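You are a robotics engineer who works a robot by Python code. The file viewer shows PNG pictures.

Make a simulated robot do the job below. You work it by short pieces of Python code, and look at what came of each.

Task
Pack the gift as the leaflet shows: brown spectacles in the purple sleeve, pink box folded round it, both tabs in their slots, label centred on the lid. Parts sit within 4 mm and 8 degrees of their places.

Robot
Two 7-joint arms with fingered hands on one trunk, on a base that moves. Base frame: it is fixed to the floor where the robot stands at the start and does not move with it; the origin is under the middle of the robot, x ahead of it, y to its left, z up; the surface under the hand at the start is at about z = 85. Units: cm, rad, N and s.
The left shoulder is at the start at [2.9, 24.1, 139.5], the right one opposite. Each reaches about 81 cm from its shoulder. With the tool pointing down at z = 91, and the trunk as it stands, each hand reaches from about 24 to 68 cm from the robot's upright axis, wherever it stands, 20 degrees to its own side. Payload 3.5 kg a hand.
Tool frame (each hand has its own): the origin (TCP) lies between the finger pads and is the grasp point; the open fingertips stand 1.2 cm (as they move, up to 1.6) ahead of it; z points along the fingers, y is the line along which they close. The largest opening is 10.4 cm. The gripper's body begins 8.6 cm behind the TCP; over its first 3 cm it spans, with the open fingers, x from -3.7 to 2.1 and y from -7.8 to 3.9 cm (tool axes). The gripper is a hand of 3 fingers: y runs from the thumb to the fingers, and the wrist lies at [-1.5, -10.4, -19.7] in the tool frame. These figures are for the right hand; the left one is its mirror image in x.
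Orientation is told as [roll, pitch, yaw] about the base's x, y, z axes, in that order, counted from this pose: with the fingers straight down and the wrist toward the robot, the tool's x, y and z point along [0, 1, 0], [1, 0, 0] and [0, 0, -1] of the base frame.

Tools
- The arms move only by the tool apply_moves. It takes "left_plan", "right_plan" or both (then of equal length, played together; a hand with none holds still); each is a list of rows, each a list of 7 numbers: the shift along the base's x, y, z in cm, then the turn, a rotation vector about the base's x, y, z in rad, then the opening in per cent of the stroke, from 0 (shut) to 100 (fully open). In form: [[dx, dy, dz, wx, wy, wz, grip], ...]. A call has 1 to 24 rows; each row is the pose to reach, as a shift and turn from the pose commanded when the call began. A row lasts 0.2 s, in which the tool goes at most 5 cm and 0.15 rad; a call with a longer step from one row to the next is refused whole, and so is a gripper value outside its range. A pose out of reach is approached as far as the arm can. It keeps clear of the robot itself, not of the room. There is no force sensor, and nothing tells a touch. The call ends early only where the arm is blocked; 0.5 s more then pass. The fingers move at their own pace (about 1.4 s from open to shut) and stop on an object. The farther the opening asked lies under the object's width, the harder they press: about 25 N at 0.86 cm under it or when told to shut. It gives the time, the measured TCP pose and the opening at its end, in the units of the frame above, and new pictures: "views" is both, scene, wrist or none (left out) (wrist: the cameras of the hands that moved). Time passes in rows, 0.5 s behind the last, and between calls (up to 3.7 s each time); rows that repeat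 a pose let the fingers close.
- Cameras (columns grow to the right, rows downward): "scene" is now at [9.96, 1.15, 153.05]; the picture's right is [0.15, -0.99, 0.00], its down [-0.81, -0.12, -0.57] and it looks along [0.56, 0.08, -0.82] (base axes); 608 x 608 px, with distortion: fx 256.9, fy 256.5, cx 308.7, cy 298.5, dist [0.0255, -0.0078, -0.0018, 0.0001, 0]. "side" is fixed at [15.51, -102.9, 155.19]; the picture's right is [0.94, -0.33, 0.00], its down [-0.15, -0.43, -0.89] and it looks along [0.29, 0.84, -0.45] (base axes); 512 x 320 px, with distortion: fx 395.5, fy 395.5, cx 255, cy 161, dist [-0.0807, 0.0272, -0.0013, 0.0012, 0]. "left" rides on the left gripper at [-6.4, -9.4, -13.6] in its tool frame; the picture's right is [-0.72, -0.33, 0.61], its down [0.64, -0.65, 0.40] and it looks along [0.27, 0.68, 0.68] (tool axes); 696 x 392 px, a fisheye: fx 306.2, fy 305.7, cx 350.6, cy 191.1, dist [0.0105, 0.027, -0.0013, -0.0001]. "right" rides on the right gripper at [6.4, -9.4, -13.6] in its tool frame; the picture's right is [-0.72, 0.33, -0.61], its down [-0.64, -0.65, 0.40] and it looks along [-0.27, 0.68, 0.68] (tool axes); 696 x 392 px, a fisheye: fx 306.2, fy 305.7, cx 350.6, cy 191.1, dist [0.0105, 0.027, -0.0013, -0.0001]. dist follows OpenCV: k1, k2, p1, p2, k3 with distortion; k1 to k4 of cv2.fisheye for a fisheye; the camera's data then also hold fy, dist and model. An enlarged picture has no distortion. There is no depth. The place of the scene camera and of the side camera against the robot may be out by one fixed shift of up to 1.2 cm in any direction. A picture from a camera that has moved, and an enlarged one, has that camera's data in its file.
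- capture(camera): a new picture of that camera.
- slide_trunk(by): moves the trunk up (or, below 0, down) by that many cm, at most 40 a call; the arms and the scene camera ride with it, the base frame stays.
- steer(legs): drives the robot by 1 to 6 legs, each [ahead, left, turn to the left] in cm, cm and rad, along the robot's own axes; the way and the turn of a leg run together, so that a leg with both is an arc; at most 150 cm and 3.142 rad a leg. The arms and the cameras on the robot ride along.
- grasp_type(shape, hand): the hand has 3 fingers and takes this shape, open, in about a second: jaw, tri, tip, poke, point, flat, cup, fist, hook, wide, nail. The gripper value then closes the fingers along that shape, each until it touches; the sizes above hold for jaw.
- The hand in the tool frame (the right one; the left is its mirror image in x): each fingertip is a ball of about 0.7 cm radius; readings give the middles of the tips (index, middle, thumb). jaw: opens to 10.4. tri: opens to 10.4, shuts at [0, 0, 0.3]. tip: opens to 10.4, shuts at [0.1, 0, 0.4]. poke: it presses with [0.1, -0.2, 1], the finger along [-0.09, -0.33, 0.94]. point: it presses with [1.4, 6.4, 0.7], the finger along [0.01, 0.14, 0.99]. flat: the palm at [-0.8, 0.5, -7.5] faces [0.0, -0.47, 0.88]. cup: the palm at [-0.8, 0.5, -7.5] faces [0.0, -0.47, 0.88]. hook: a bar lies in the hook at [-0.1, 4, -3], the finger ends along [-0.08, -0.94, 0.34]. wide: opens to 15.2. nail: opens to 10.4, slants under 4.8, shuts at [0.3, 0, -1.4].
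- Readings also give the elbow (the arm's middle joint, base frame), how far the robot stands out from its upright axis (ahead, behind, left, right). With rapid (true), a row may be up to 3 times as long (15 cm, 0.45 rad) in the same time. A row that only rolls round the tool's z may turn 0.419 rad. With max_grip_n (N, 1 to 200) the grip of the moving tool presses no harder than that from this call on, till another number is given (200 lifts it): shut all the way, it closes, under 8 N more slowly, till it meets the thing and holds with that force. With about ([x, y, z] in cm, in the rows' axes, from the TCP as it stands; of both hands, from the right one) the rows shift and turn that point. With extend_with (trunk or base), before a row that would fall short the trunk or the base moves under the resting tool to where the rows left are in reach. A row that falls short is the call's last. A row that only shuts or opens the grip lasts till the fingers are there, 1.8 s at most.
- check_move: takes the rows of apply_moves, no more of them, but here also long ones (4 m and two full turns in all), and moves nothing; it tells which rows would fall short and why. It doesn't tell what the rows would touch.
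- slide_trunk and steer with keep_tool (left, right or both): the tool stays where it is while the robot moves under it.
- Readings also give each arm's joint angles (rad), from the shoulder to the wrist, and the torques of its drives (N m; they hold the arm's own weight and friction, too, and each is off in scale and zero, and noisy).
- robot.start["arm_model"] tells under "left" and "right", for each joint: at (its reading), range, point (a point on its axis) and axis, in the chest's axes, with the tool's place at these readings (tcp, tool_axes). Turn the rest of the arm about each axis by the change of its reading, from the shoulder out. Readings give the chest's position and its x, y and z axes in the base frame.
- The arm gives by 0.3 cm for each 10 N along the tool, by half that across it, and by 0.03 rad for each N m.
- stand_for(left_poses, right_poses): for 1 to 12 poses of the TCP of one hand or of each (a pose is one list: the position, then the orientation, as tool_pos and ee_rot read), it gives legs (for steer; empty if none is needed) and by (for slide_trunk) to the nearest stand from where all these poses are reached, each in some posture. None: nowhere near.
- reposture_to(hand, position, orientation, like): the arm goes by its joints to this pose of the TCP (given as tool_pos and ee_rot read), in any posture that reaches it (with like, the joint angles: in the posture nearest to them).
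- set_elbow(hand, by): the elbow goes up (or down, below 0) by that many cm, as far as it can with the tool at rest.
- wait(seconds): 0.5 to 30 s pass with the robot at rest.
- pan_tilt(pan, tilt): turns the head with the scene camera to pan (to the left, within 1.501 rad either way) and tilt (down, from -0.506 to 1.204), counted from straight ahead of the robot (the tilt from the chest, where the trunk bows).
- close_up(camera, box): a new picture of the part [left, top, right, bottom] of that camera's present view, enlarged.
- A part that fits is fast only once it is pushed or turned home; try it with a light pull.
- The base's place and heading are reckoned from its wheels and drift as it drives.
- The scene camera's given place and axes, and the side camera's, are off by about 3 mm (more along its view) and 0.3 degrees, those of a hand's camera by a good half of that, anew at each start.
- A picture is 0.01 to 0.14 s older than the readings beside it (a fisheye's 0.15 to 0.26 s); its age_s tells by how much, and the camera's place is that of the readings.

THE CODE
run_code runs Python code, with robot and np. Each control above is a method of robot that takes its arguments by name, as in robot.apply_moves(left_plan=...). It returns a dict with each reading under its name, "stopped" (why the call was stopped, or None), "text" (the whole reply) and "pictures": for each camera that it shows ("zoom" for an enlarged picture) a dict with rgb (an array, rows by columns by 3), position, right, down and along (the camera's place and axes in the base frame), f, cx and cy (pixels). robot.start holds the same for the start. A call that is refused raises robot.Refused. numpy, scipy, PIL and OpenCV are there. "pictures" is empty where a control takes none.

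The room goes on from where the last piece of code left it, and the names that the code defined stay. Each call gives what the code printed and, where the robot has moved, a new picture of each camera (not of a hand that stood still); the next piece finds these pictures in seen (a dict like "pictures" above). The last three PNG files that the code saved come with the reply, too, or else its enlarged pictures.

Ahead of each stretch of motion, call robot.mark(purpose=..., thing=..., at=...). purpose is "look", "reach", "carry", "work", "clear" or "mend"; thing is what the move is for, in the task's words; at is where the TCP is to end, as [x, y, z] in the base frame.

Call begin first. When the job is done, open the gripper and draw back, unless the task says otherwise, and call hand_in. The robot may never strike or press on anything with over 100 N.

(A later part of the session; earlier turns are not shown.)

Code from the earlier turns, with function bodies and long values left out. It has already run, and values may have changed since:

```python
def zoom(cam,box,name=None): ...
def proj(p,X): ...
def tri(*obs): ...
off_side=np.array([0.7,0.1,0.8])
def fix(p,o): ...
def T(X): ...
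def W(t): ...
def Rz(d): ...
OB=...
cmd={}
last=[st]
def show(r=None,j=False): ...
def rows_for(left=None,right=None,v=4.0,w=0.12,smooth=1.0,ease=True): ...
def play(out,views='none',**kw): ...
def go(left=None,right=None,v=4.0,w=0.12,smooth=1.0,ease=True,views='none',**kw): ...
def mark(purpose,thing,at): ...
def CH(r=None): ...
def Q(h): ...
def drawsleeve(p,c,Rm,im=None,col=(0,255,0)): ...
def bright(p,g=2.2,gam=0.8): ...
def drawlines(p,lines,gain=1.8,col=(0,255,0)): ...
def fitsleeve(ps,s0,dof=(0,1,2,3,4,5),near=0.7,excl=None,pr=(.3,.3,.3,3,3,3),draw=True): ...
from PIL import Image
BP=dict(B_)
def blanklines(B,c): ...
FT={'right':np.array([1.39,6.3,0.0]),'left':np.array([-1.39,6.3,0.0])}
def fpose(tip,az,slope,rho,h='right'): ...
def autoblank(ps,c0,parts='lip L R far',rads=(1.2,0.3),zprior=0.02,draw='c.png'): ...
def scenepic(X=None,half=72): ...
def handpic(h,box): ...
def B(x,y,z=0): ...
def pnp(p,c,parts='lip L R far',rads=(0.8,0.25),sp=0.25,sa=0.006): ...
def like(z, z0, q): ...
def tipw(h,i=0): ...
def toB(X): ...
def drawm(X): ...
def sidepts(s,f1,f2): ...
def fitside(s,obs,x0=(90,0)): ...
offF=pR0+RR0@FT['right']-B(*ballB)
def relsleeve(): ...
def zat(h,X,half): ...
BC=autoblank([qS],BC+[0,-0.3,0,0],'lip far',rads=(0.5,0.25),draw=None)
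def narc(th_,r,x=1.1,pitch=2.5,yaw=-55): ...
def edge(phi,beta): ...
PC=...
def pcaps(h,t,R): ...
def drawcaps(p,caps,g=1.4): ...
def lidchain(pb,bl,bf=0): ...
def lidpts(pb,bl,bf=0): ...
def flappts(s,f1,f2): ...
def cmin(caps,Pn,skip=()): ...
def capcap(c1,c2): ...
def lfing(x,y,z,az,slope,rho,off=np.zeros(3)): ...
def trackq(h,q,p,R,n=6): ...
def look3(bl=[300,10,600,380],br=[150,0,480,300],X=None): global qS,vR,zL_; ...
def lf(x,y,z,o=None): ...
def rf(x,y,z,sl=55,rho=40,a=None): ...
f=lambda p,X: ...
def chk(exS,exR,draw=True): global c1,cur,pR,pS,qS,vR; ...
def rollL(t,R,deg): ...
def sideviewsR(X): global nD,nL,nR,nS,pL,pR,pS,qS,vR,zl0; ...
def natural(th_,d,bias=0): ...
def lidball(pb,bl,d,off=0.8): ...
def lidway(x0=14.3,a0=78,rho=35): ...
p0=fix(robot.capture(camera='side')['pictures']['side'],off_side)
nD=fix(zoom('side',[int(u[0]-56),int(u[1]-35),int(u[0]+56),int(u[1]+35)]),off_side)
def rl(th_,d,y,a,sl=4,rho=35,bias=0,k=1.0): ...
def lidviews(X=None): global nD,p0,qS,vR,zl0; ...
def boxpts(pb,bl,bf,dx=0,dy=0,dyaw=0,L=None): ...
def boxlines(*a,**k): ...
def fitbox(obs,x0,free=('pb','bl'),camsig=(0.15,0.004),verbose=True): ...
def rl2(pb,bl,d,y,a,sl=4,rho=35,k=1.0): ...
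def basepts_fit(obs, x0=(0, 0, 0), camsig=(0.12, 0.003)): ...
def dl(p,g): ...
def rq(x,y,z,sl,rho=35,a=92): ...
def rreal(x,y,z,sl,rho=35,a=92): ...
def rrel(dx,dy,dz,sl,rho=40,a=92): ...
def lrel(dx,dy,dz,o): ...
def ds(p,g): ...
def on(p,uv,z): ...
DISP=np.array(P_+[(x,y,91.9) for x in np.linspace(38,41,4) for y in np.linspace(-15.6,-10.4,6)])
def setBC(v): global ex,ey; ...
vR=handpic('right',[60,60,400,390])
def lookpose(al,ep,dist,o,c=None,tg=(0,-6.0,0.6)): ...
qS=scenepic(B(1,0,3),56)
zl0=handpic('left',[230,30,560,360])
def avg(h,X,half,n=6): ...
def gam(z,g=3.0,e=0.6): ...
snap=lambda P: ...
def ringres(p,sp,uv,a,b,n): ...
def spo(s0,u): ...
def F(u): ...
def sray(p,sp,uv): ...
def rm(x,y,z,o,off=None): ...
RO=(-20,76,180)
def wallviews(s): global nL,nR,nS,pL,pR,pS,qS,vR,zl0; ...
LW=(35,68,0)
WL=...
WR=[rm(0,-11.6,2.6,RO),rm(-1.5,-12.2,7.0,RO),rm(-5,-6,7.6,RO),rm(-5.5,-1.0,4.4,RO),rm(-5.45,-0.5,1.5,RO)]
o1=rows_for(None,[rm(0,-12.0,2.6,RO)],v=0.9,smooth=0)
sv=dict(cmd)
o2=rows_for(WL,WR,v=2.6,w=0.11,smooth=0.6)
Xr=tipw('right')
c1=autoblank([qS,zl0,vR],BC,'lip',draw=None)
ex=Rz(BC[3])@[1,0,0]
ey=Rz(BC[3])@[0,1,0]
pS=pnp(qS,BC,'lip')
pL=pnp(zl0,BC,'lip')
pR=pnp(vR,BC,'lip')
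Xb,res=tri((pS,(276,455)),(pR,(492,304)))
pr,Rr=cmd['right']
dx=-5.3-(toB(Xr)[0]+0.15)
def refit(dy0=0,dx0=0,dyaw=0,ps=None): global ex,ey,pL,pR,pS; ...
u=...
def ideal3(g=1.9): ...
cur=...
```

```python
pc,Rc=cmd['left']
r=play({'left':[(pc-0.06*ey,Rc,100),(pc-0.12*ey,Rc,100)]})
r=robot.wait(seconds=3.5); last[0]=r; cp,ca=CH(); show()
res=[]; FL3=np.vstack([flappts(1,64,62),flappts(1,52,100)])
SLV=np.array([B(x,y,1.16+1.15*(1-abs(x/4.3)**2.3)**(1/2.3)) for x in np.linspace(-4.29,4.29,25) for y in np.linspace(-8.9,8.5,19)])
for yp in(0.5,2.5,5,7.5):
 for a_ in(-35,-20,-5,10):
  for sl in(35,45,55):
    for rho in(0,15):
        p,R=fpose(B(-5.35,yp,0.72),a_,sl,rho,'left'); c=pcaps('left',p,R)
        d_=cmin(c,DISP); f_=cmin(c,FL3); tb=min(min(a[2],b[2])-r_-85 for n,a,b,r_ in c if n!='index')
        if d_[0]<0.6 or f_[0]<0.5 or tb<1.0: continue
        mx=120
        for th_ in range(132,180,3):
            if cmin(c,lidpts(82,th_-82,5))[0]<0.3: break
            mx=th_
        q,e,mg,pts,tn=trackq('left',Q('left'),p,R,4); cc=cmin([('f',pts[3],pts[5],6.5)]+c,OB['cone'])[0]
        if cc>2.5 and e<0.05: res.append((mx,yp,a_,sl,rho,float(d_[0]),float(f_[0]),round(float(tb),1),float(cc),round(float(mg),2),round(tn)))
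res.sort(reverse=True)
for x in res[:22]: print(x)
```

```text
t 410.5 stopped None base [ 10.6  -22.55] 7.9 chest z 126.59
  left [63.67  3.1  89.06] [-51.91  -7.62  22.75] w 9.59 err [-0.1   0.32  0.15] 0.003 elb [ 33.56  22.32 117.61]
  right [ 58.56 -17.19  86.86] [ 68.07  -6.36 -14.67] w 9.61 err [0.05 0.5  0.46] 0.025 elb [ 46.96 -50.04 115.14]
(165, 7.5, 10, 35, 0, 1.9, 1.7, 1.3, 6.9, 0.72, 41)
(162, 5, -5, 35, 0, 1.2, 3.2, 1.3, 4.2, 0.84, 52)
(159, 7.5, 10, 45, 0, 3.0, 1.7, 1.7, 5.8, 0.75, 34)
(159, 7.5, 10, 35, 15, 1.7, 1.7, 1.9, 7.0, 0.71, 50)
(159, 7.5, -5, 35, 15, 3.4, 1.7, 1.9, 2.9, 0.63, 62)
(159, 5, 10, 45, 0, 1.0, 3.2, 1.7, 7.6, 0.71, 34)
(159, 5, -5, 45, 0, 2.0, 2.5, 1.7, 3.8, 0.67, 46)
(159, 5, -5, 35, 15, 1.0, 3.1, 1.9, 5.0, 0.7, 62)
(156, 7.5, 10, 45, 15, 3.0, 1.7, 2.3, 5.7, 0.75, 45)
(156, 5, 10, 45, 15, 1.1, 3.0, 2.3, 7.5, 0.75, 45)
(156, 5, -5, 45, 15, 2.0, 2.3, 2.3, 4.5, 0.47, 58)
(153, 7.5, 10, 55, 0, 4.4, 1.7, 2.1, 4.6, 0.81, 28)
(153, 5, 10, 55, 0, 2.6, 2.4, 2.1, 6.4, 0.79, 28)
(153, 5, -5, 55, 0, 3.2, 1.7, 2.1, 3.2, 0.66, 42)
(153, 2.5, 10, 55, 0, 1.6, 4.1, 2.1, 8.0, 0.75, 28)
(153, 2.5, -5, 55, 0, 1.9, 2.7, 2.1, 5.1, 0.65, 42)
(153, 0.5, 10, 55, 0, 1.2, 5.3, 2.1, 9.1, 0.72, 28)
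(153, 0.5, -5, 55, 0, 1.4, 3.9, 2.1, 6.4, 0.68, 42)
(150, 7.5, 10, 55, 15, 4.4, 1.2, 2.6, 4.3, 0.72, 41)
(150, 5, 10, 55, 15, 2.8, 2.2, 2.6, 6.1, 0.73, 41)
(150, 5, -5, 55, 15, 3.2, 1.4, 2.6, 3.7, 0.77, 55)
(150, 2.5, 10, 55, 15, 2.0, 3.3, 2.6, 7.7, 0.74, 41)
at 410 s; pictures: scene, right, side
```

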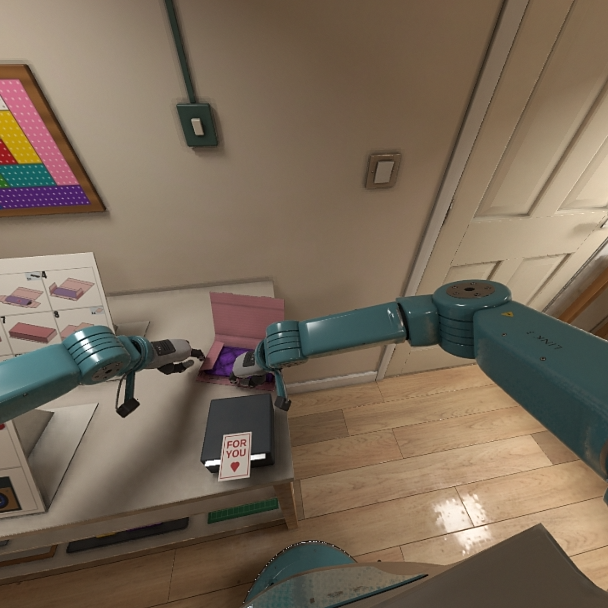

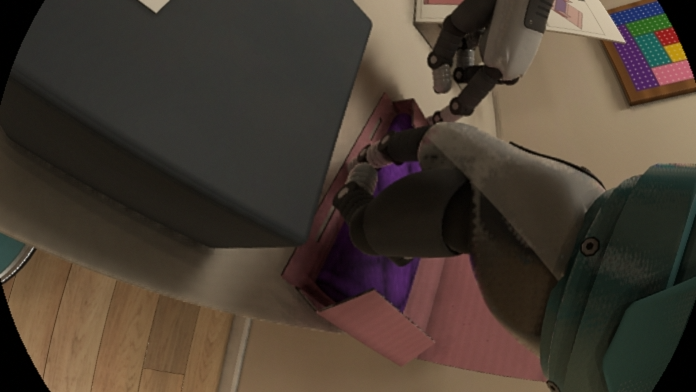

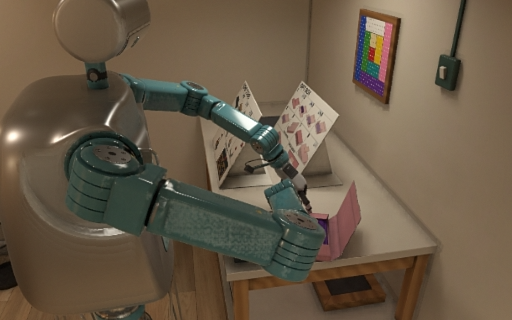

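```python
LP=(2,38,0); YP=4.8; YR=1.0
offL=Rz(2.3)@np.array([-0.3,-0.22,0.25])
o1=rows_for([lf(-1.2,12.2,2.6,LW)],None,v=0.9,smooth=0); o1['right']=[(cmd['right'][0],cmd['right'][1],100)]*len(o1['left'])
sv=dict(cmd); cmd['left']=o1['left'][-1][:2]; pr,Rr=cmd['right']
WL=[lf(-4.5,13.0,3.6,(28,62,0)),lf(-7.6,10.5,3.8,(16,50,0)),lf(-7.2,6.5,3.0,(6,42,0)),lf(-6.2,5.1,2.0,LP),lf(-5.6,YP,1.5,LP)]
WR=[(pr+[0,0,3.0]-0.2*ex,Rr,100),rm(-2.5,0,11,RO),rm(5,0.5,17,RO),rm(11.6,YR,16.6,RO),rm(12.2,YR,13.6,RO)]
o2=rows_for(WL,WR,v=3.2,w=0.11,smooth=0.5); cmd.update(sv); q=Q('left'); q2=Q('right')
for a,b in zip(o2['left'],o2['right']):
    cl=pcaps('left',a[0]-offL,a[1]); cr=pcaps('right',b[0]-offF,b[1]); q,e,mg,pts,tn=trackq('left',q,a[0],a[1],1); q2,e2_,mg2,pts2,_=trackq('right',q2,b[0],b[1],1)
    print(toB(a[0]-offL+a[1]@FT['left']).round(1),cmin(cl,DISP)[0],cmin(cl,flappts(1,65,62))[0],'cone',cmin([('f',pts[3],pts[5],6.5)]+cl,OB['cone'])[0],'%.2f'%e,'| R',toB(b[0]-offF+b[1]@FT['right']).round(1),cmin(cr,lidpts(46,29))[0],cmin(cr,flappts(-1,65,64))[0],capcap(cl,cr)[0],'%.2f %.2f'%(e2_,mg2))
def lb(pb,bl,d,y=YR,o=None): x,z=lidball(pb,bl,d); return rm(x,y,z,o or RO)
WC=[(rm(11.3,YR,13.6,RO),46,29),(rm(8.7,YR,14.25,RO),55,30),(rm(6.05,YR,14.5,RO),64,31),(rm(3.5,YR,14.1,RO),73,32),(lb(79,36,9.6),79,36),(lb(82,45,7.8),82,45),(lb(79,61,7.0),79,61),(lb(80,79,6.5),80,79)]
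for w_,pb,bl in WC:
    q2,e2_,mg2,pts2,_=trackq('right',q2,*w_[:2],2); cr=pcaps('right',w_[0]-offF,w_[1]); print(toB(w_[0]-offF+w_[1]@FT['right']).round(1),'%.2f %.2f'%(e2_,mg2),*cmin(cr,lidpts(pb,bl),skip=('index',)),capcap(cr,pcaps('left',*fpose(B(-5.2,YP,0.72),*LP,'left')))[0])
```

```text
[-1.9 12.4  2.8] 11.8 0.6 cone 4.0 0.00 | R [-5.2 -0.7  1. ] 9.2 1.9 8.3 0.00 0.78
[-3.3 12.7  3.2] 11.0 1.0 cone 4.1 0.00 | R [-5.3 -0.7  2.4] 9.5 2.6 8.2 0.00 0.78
[-4.9 12.5  3.6] 9.8 1.0 cone 4.5 0.00 | R [-4.9 -0.6  4.6] 9.9 3.7 8.0 0.00 0.79
[-6.  11.7  3.7] 8.3 1.1 cone 5.2 0.00 | R [-3.9 -0.3  7.2] 10.5 5.6 7.8 0.00 0.80
[-7.  10.9  3.8] 7.0 1.7 cone 5.9 0.00 | R [-2.9 -0.1  9.7] 10.2 8.0 8.6 0.00 0.81
[-7.5  9.8  3.7] 5.8 2.2 cone 6.5 0.00 | R [-1.2  0.1 11.9] 9.2 10.1 10.2 0.00 0.81
[-7.4  8.6  3.4] 4.5 2.6 cone 6.9 0.00 | R [ 1.   0.2 13.8] 7.7 11.9 12.2 0.00 0.81
[-7.3  7.4  3.2] 3.4 3.2 cone 7.1 0.00 | R [ 3.3  0.4 15.6] 6.2 13.3 14.4 0.00 0.80
[-7.1  6.4  2.9] 2.3 3.8 cone 7.3 0.00 | R [ 5.8  0.6 16.7] 4.2 14.4 17.0 0.00 0.78
[-6.6  5.7  2.4] 1.6 4.3 cone 7.2 0.00 | R [ 8.6  0.8 16.8] 2.0 15.2 19.3 0.00 0.75
[-6.2  5.2  2. ] 0.9 4.2 cone 7.0 0.00 | R [11.1  1.  16. ] 1.0 15.4 20.8 0.00 0.70
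[-5.8  4.9  1.7] 0.7 3.9 cone 6.9 0.00 | R [11.9  1.  14.5] 0.9 14.5 20.6 0.00 0.68
[-5.6  4.8  1.5] 0.6 3.7 cone 6.9 0.00 | R [12.2  1.  13.6] 0.9 13.8 20.2 0.00 0.67
[11.3  1.  13.6] 0.00 0.69 1.3 th1 19.6
[ 8.7  1.  14.2] 0.00 0.73 1.2 th1 17.6
[ 6.   1.  14.5] 0.00 0.76 1.2 th1 15.5
[ 3.5  1.  14.1] 0.00 0.78 1.0 th1 13.2
[ 2.1  1.  12. ] 0.00 0.78 -0.0 th1 11.0
[1.2 1.  9.7] 0.00 0.77 0.7 th1 9.4
[0.5 1.  8.1] 0.00 0.76 1.3 th1 8.3
[-0.4  1.   6. ] 0.00 0.76 2.1 th1 6.4
at 410 s; pictures: none, as the robot has not moved
```

```python
LP=(-1,38,0); YP=5.0; RO2=(-20,82,180)
sv=dict(cmd); cmd['left']=o1['left'][-1][:2]
WL=[lf(-4.5,13.0,3.6,(28,62,0)),lf(-7.6,10.5,3.8,(15,50,0)),lf(-7.2,6.7,3.0,(4,42,0)),lf(-6.2,5.3,2.0,LP),lf(-5.6,YP,1.5,LP)]
WR=[(pr+[0,0,3.0]-0.2*ex,Rr,100),rm(-2.5,0,11,RO),rm(5,0.5,17.2,(-20,78,180)),rm(11.6,YR,16.8,(-20,80,180)),rm(12.1,YR,13.6,(-20,80,180))]
o2=rows_for(WL,WR,v=3.2,w=0.11,smooth=0.5); cmd.update(sv)
mark('reach','lid of the pink box',WR[-1][0])
r=play({h:o1[h]+o2[h] for h in('left','right')}); show()
qS=scenepic(B(1,0,3),56); zl0=handpic('left',[230,30,560,360]); vR=handpic('right',[130,0,460,330]); refit()
for p,n in zip((pS,pL,pR),'abc'): Image.fromarray(drawlines(p,blanklines(BP,BC)[1:3]+boxlines(46,29,0),1.6)).save(n+'.png')
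print(toB(tipw('left')),toB(tipw('right')))
```

```text
t 414.8 stopped None base [ 10.6  -22.55] 7.9 chest z 126.52
  left [60.98  0.5  88.4 ] [-84.74  -4.87  52.94] w 0.0 err [-0.17  0.03  0.04] 0.003 elb [ 27.23  25.94 114.23]
  right [ 75.5  -21.16  99.54] [ 68.36  -8.02 -10.71] w 0.01 err [-0.04  0.22 -0.03] 0.004 elb [ 48.81 -45.22 122.07]
blank [ 64.92 -12.07  85.12 -18.16] n [36, 25, 21] med res 0.40 mm
pnp n 35 shift [ 0.07  0.08 -0.21] rot deg [ 0.06  0.06 -0.29] med 0.13 mm
pnp n 26 shift [-0.01  0.06 -0.1 ] rot deg [ 0.22  0.01 -0.03] med 0.09 mm
pnp n 21 shift [-0.13 -0.02 -0.  ] rot deg [-0.15  0.16 -0.51] med 0.09 mm
[-5.97  4.76  1.92] [11.92  0.92 13.43]
at 415 s; pictures: scene, right, left, side, a.png, b.png, c.png
```

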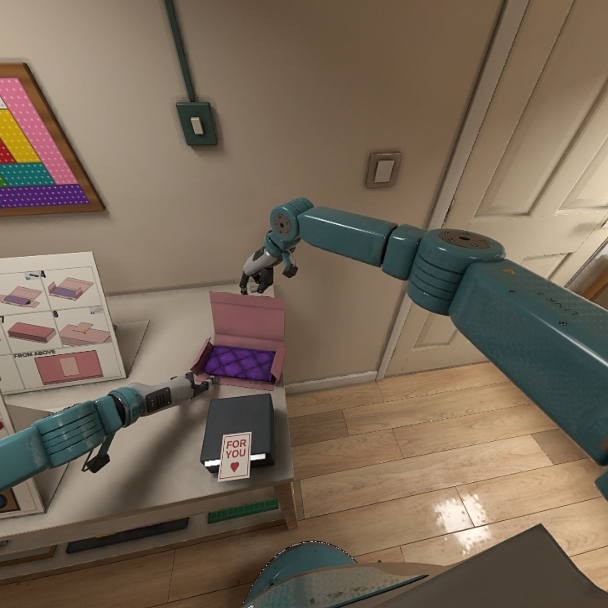

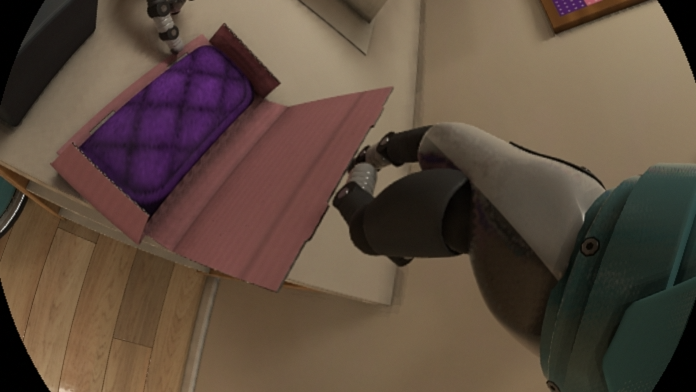

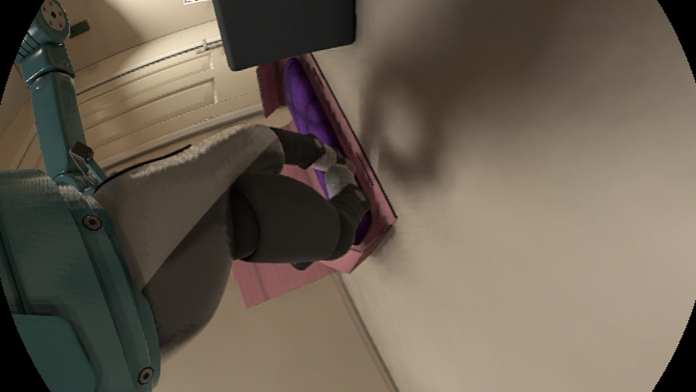

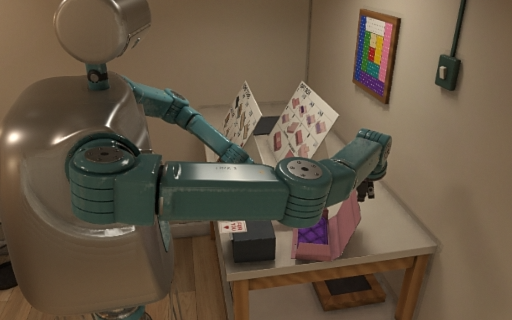

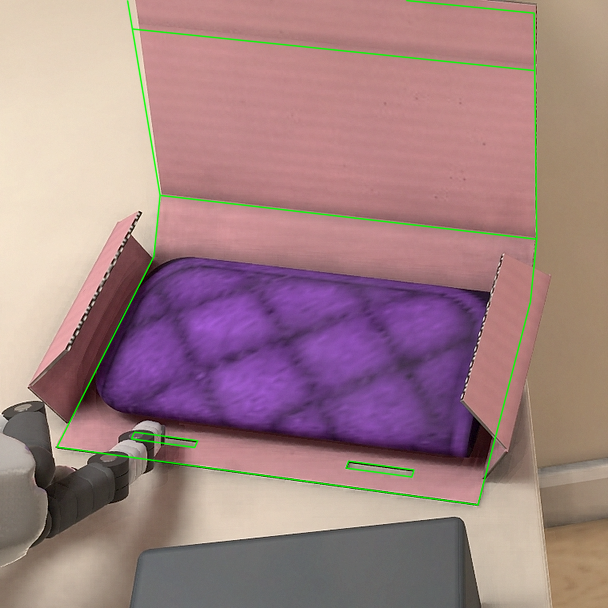

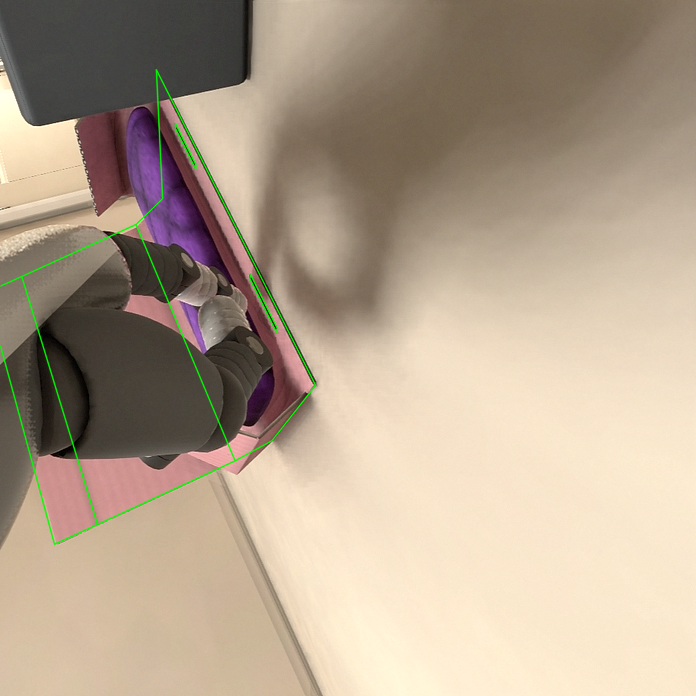

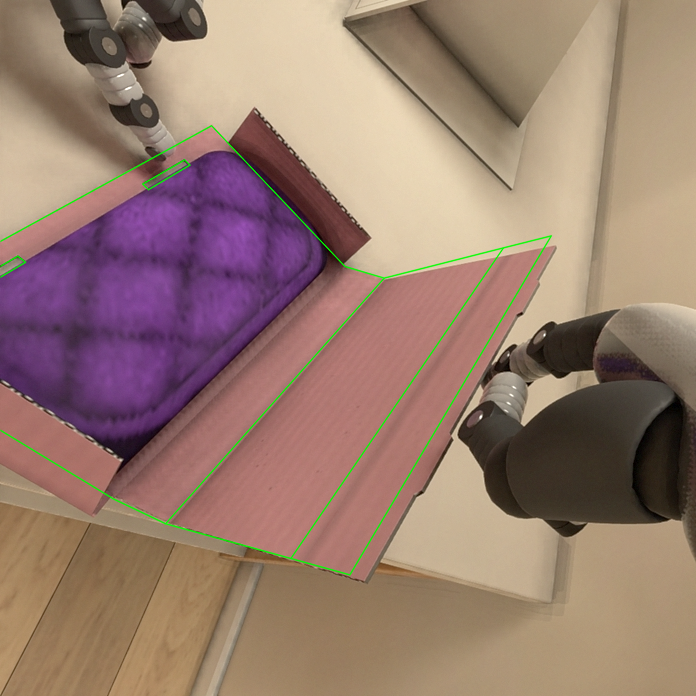

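```python
cur=fitsleeve([pS,pR],cur,dof=(0,1,5),near=0.5,excl=[[(120,408,175,440),(458,280,510,415)],[(0,375,130,470)]],draw=False); relsleeve()
u=fitside(1,[(pS,{'2b':(139,212),'2f':(68,350),'1f':(30,388)},1),(pR,{'2f':(256,109),'2b':(369,237)},1)],(63,62)); print(toB(sidepts(1,*u)['2b']))
u=fitside(-1,[(pS,{'2b':(503,254),'2f':(462,401),'1f':(508,448),'1b':(549,275)},1),(pR,{'2b':(122,458),'1b':(96,513)},1)],(63,62)); print(toB(sidepts(-1,*u)['2b']))
X=tipw('left'); Xe=X+Rz(2.3)@[0.3,0.15,-0.3]
nS=like(scenepic(X,9),qS,pS); nR=like(zat('right',X,16),vR,pR); nL=like(zat('left',X,40),zl0,pL)
Image.fromarray(np.hstack([f(nS,Xe),f(nR,Xe)])).save('a.png'); Image.fromarray(f(nL,Xe)).save('b.png'); print(toB(Xe))
```

```text
sleeve centre [ 64.76 -12.05  86.15] mouth [ 61.96 -20.55  86.15] yaw -108.2 elev 0.0 roll 0.0 res 0.57 mm [161, 112]
sleeve rel [-0.16 -0.03  1.19] yaw -0.1
wall 71.3 flap 61.5 res px 7.2
[3.88 8.64 4.89]
wall 67.0 flap 62.7 res px 3.7
[ 3.88 -8.97  4.91]
[-5.74  5.    1.62]
at 415 s; pictures: a.png, b.png
```

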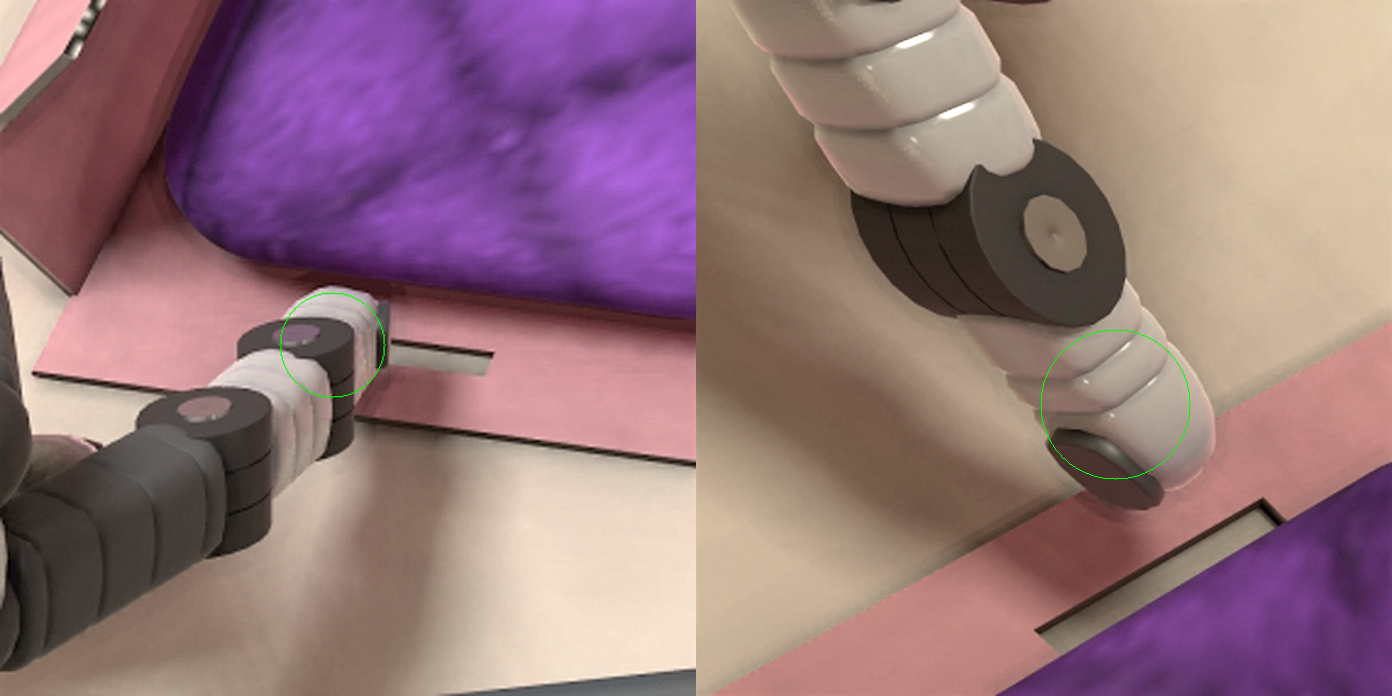

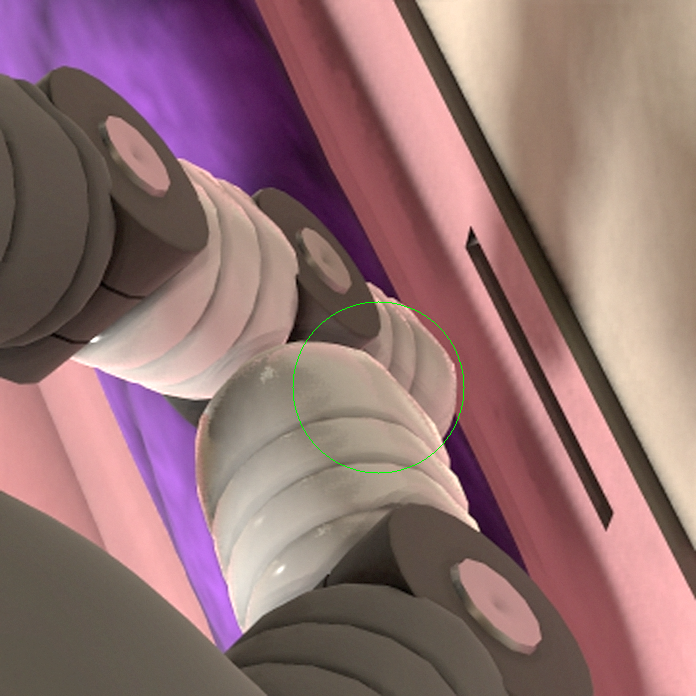

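```python
Xb,res=tri((nS,np.array([333,338])*608/696),(nR,(443,420)),(nL,(372,380))); bl_=toB(T(Xb)); print(bl_,res)
pc,Rc=cmd['left']; d1=Rz(BC[3])@np.array([-5.27-bl_[0],0,0.72-bl_[2]]); assert np.linalg.norm(d1)<1.3
mark('work','lid of the pink box',lb(82,45,8.4,o=RO2)[0])
r=go(left=[(pc+d1+[0,0,0.15],Rc,100),(pc+d1+[0,0,-0.55],Rc,100)],v=0.4,smooth=0.2)
WR=[rm(11.0,YR,13.6,(-20,80,180)),rm(8.5,YR,14.2,RO2),rm(6.0,YR,14.45,RO2),rm(3.5,YR,14.1,RO2),lb(79,36,10.4,o=RO2),lb(82,45,8.5,o=RO2)]
r=go(right=WR,v=1.1,smooth=0.4)
def boxviews(X=None):
    global qS,zl0,vR,nD,p0
    X=B(0,0,4) if X is None else X
    qS=scenepic(X,56); zl0=handpic('left',[200,30,530,360]); vR=handpic('right',[130,30,490,390])
    p0=fix(robot.capture(camera='side')['pictures']['side'],off_side); u=proj(p0,W(X))[0]; nD=fix(zoom('side',[int(u[0]-64),int(u[1]-40),int(u[0]+64),int(u[1]+40)]),off_side)
    g=lambda p:np.array(Image.fromarray(drawlines(p,blanklines(BP,BC)[1:3]+[[B(-5.84,9.72),B(-5.84,-9.72)]],1.5)).resize((696,696),Image.BICUBIC))
    Image.fromarray(np.hstack([g(qS),g(vR)])).save('a.png'); Image.fromarray(bright(nD,1.5)).resize((1024,640),Image.BICUBIC).save('b.png'); Image.fromarray(g(zl0)).save('c.png')
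boxviews(); show(j=True)
```

```text
[-5.62  4.99  1.64] [0.05 0.1  0.11]
t 416.4 stopped None base [ 10.6  -22.55] 7.9 chest z 126.52
  left [61.43  0.52 87.2 ] [-84.85  -4.35  52.94] w 9.6 err [-0.06  0.16  0.31] 0.011 elb [ 27.04  25.46 113.2 ]
  right [ 75.47 -21.14  99.55] [ 68.36  -8.02 -10.71] w 0.01 err [-0.08  0.23 -0.02] 0.004 elb [ 48.81 -45.22 122.07]
t 419.7 stopped None base [ 10.6  -22.55] 7.9 chest z 126.89
  left [61.63  0.35 87.25] [-84.74  -4.01  52.94] w 0.0 err [ 0.15 -0.01  0.36] 0.016 elb [ 27.08  25.46 113.21]
  right [ 64.6  -17.82  96.25] [68.59 -7.68 -8.71] w 9.59 err [-0.09  0.2   0.07] 0.007 elb [ 48.71 -49.42 120.35]
t 419.7 stopped None base [ 10.6  -22.55] 7.9 chest z 126.89
  left [61.63  0.35 87.25] [-84.74  -4.01  52.94] w 0.0 err [ 0.15 -0.01  0.36] 0.016 elb [ 27.08  25.46 113.21]
     q [ 0.99  0.85 -1.55  1.71  0.24 -0.23 -0.31] tq [ 6.77  3.37  2.25  1.53  0.1  -0.22 -0.11] tips [[-1.38, 6.31, 0.04], [1.07, -0.63, -5.8], [-1.65, 3.2, -2.64]]
  right [ 64.6  -17.82  96.25] [68.59 -7.68 -8.71] w 9.59 err [-0.09  0.2   0.07] 0.007 elb [ 48.71 -49.42 120.35]
     q [ 1.44  0.37 -1.57  1.45  1.21 -0.97  0.03] tq [13.11  0.07  5.7   1.35 -0.02  0.41  0.04] tips [[1.31, 6.29, -0.07], [-1.04, -0.73, -5.68], [1.69, 3.15, -2.64]]
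at 420 s; pictures: scene, right, left, side, a.png, b.png, c.png
```

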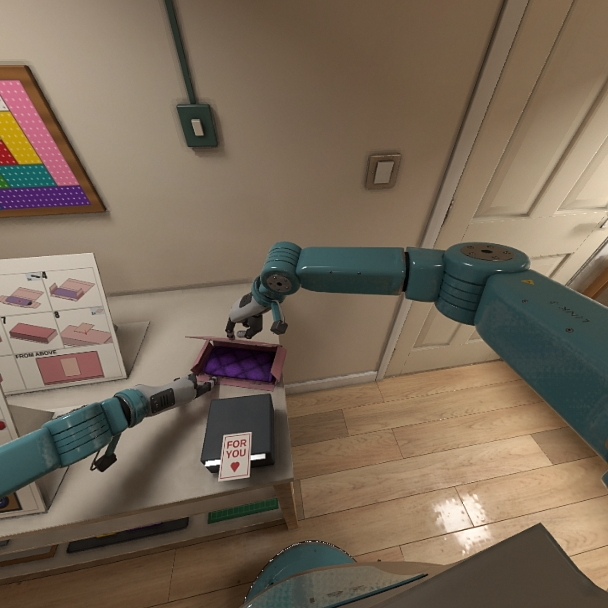

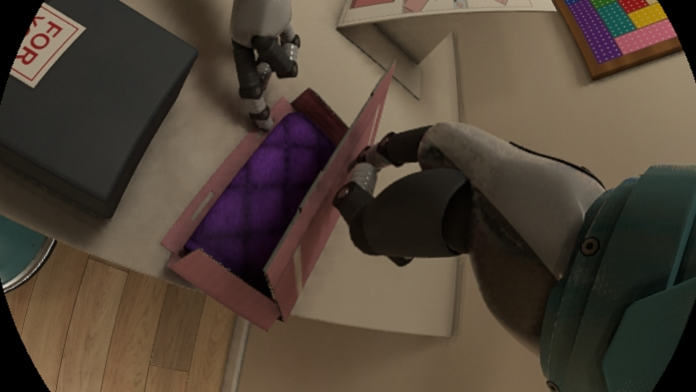

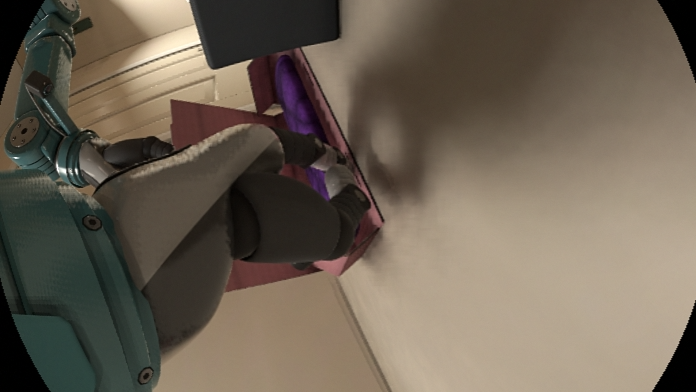

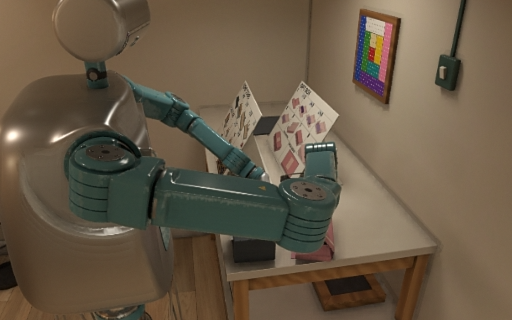

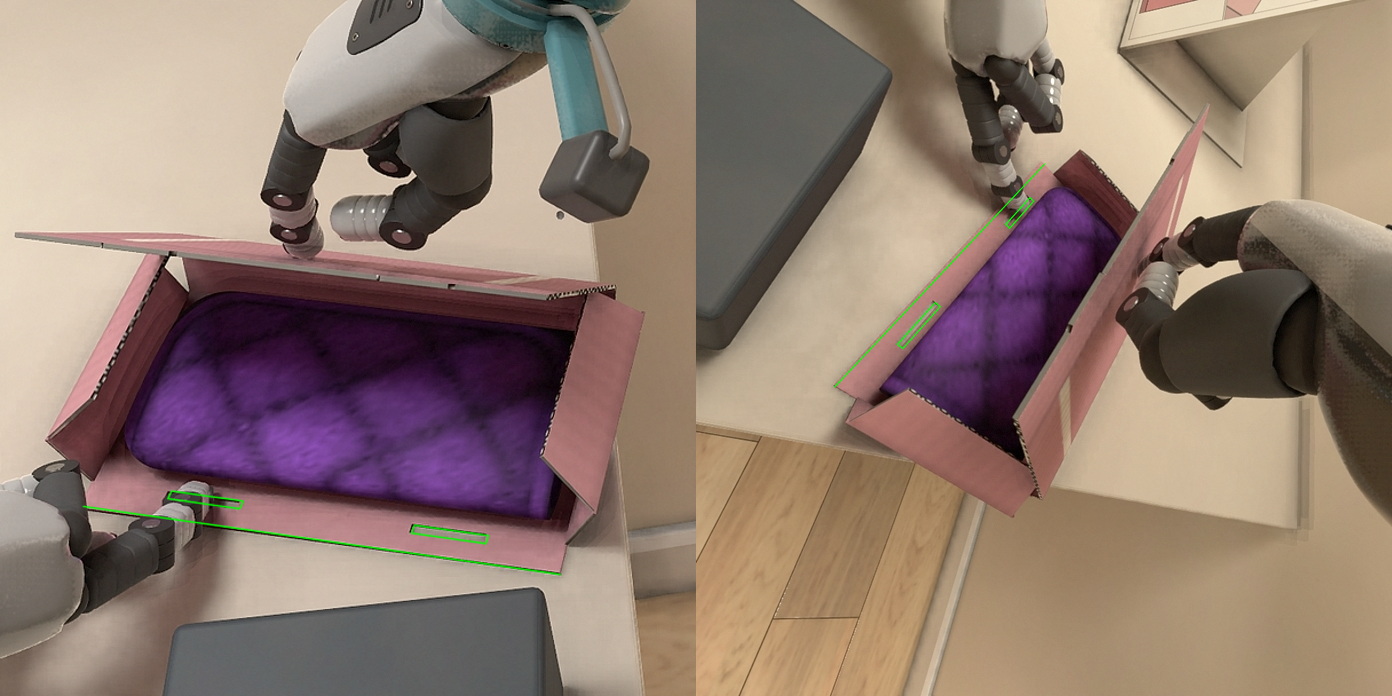

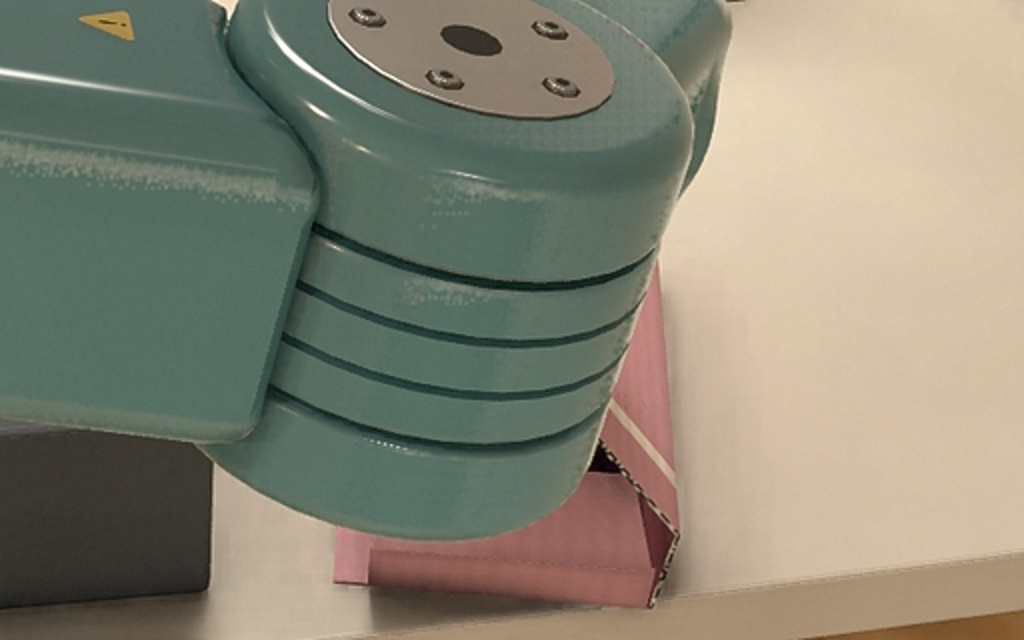

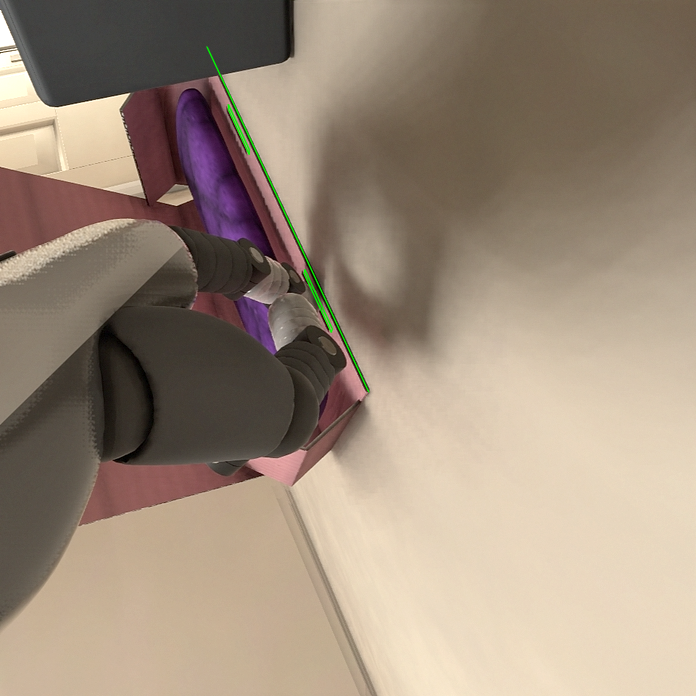

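```python
show(j=True); lidviews(); print(toB(tipw('left')),toB(tipw('right')), offL, offF, FT, PC)
```

```text
t 419.7 stopped None base [ 10.6  -22.55] 7.9 chest z 126.89
  left [61.63  0.35 87.25] [-84.74  -4.01  52.94] w 0.0 err [ 0.15 -0.01  0.36] 0.016 elb [ 27.08  25.46 113.21]
     q [ 0.99  0.85 -1.55  1.71  0.24 -0.23 -0.31] tq [ 6.77  3.37  2.25  1.53  0.1  -0.22 -0.11] tips [[-1.38, 6.31, 0.04], [1.07, -0.63, -5.8], [-1.65, 3.2, -2.64]]
  right [ 64.6  -17.82  96.25] [68.59 -7.68 -8.71] w 9.59 err [-0.09  0.2   0.07] 0.007 elb [ 48.71 -49.42 120.35]
     q [ 1.44  0.37 -1.57  1.45  1.21 -0.97  0.03] tq [13.11  0.07  5.7   1.35 -0.02  0.41  0.04] tips [[1.31, 6.29, -0.07], [-1.04, -0.73, -5.68], [1.69, 3.15, -2.64]]
[-5.25  4.75  0.73] [ 0.54  0.72 10.32] [-0.29 -0.23  0.25] [-0.18 -0.16 -0.05] {'right': array([ 1.34,  6.53, -0.09]), 'left': array([-1.39,  6.3 ,  0.  ])} [('index', (1.35, 6.4, 0), (1.3, 5.7, -4.5), 0.8), ('index2', (1.3, 5.7, -4.5), (1.2, 5.0, -9), 1.15), ('mid1', (-1.2, 4.8, -8.6), (-1.2, 3.0, -3.6), 1.15), ('mid2', (-1.2, 3.0, -3.6), (-1.1, 0.2, -3.6), 0.9), ('mid3', (-1.1, 0.2, -3.6), (-1.04, -0.73, -5.68), 0.8), ('th1', (1.76, 3.06, -2.68), (1.3, 0.3, -3.2), 0.85), ('th2', (1.3, 0.3, -3.2), (0.8, -2.2, -6), 1.3), ('th3', (0.8, -2.2, -6), (0.2, -3.2, -9.5), 2.0), ('palm', (0, 3.6, -9.5), (-0.6, -3.5, -13), 2.6), ('wrist', (-1, -5.5, -14.8), (-1.5, -10.4, -19.7), 4.0), ('cam', (6.4, -9.4, -13.6), (7.2, -11, -15.2), 2.0), ('mount', (7, -10.5, -14.7), (1, -8, -17), 1.2)]
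at 420 s; pictures: a.png, b.png, c.png
```

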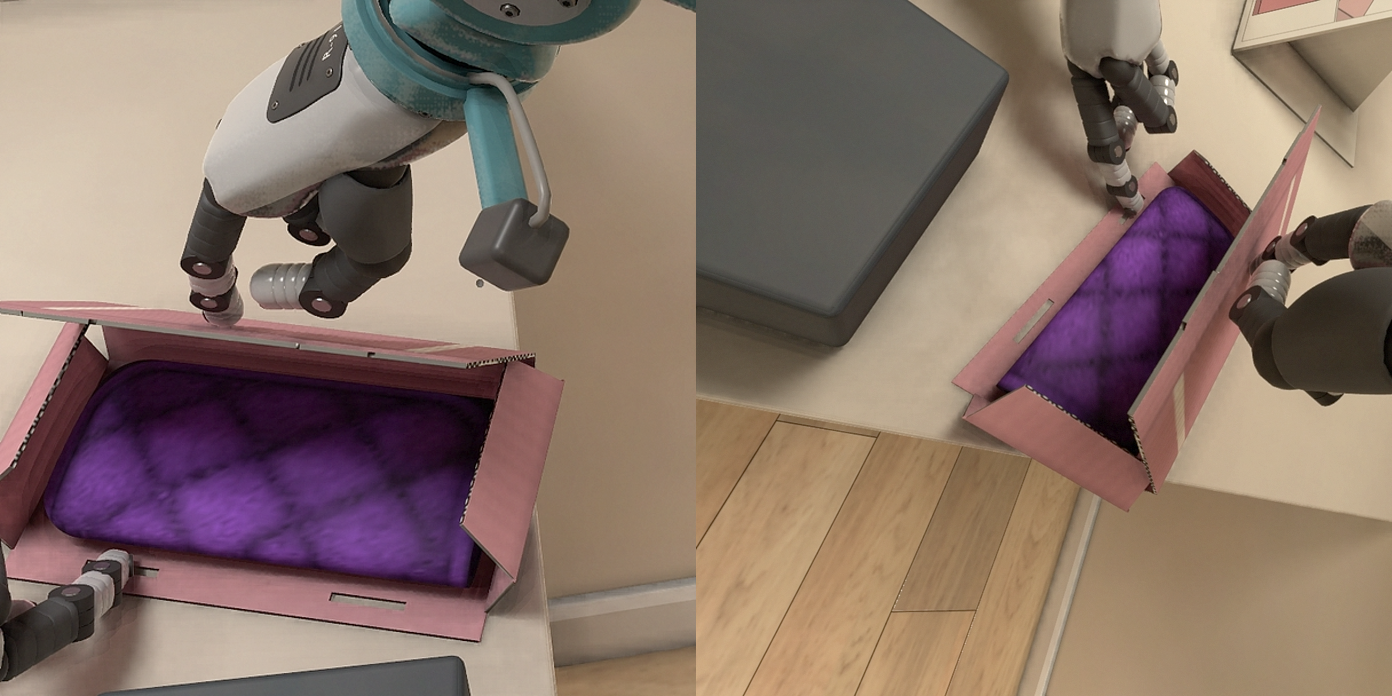

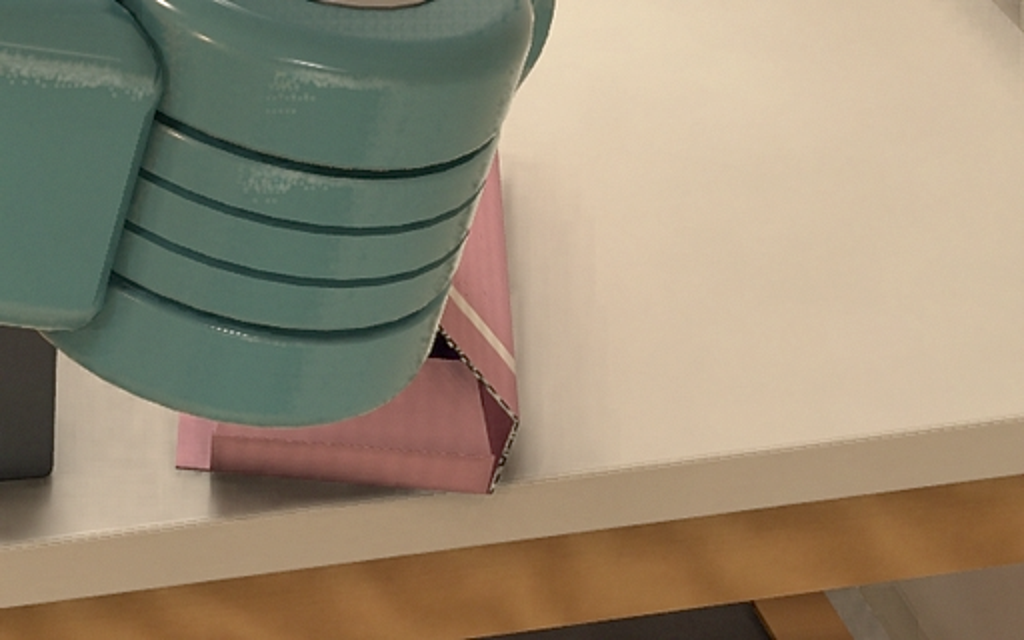

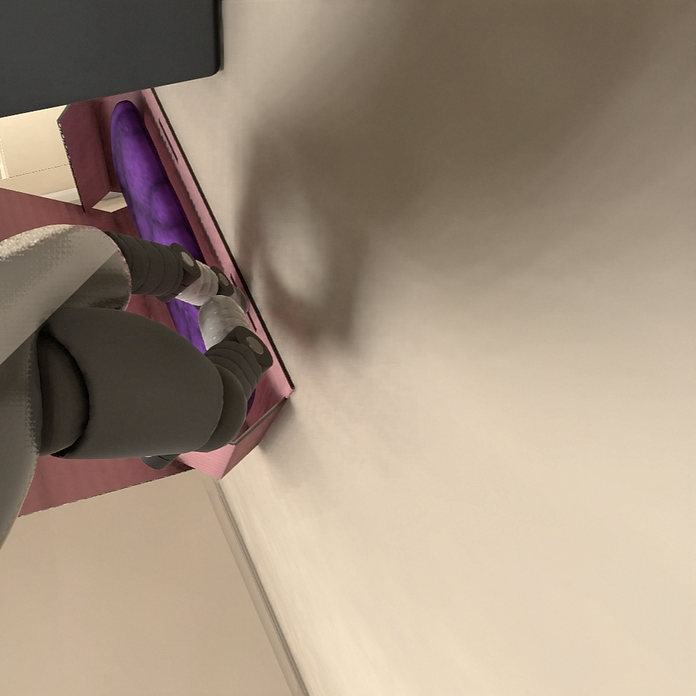

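```python
wy=[lb(79,61,7.2,o=RO2)]
print(toB(wy[0][0]+wy[0][1]@FT['right']), cmin(pcaps('right',*wy[0][:2]),lidpts(79,61),skip=('index',)), cmin(pcaps('left',*cmd['left']),lidpts(79,61)))
mark('work','pink box lid',wy[-1][0])
go(right=wy,v=0.6)
lidviews(); print(toB(tipw('left')),toB(tipw('right')))
```

```text
[0.27 0.79 8.15] (np.float64(1.5), 'th1') (np.float64(5.8), 'mid1')
t 421.2 stopped None base [ 10.6  -22.55] 7.9 chest z 126.78
  left [61.61  0.34 87.22] [-84.74  -4.13  52.94] w 0.0 err [ 0.12 -0.02  0.33] 0.014 elb [ 27.01  25.23 113.1 ]
  right [ 64.36 -17.75  94.24] [68.64 -7.56 -8.65] w 0.02 err [0.01 0.15 0.11] 0.008 elb [ 48.39 -49.57 119.56]
[-5.29  4.77  0.69] [0.25 0.66 8.22]
at 421 s; pictures: scene, right, side, a.png, b.png, c.png
```

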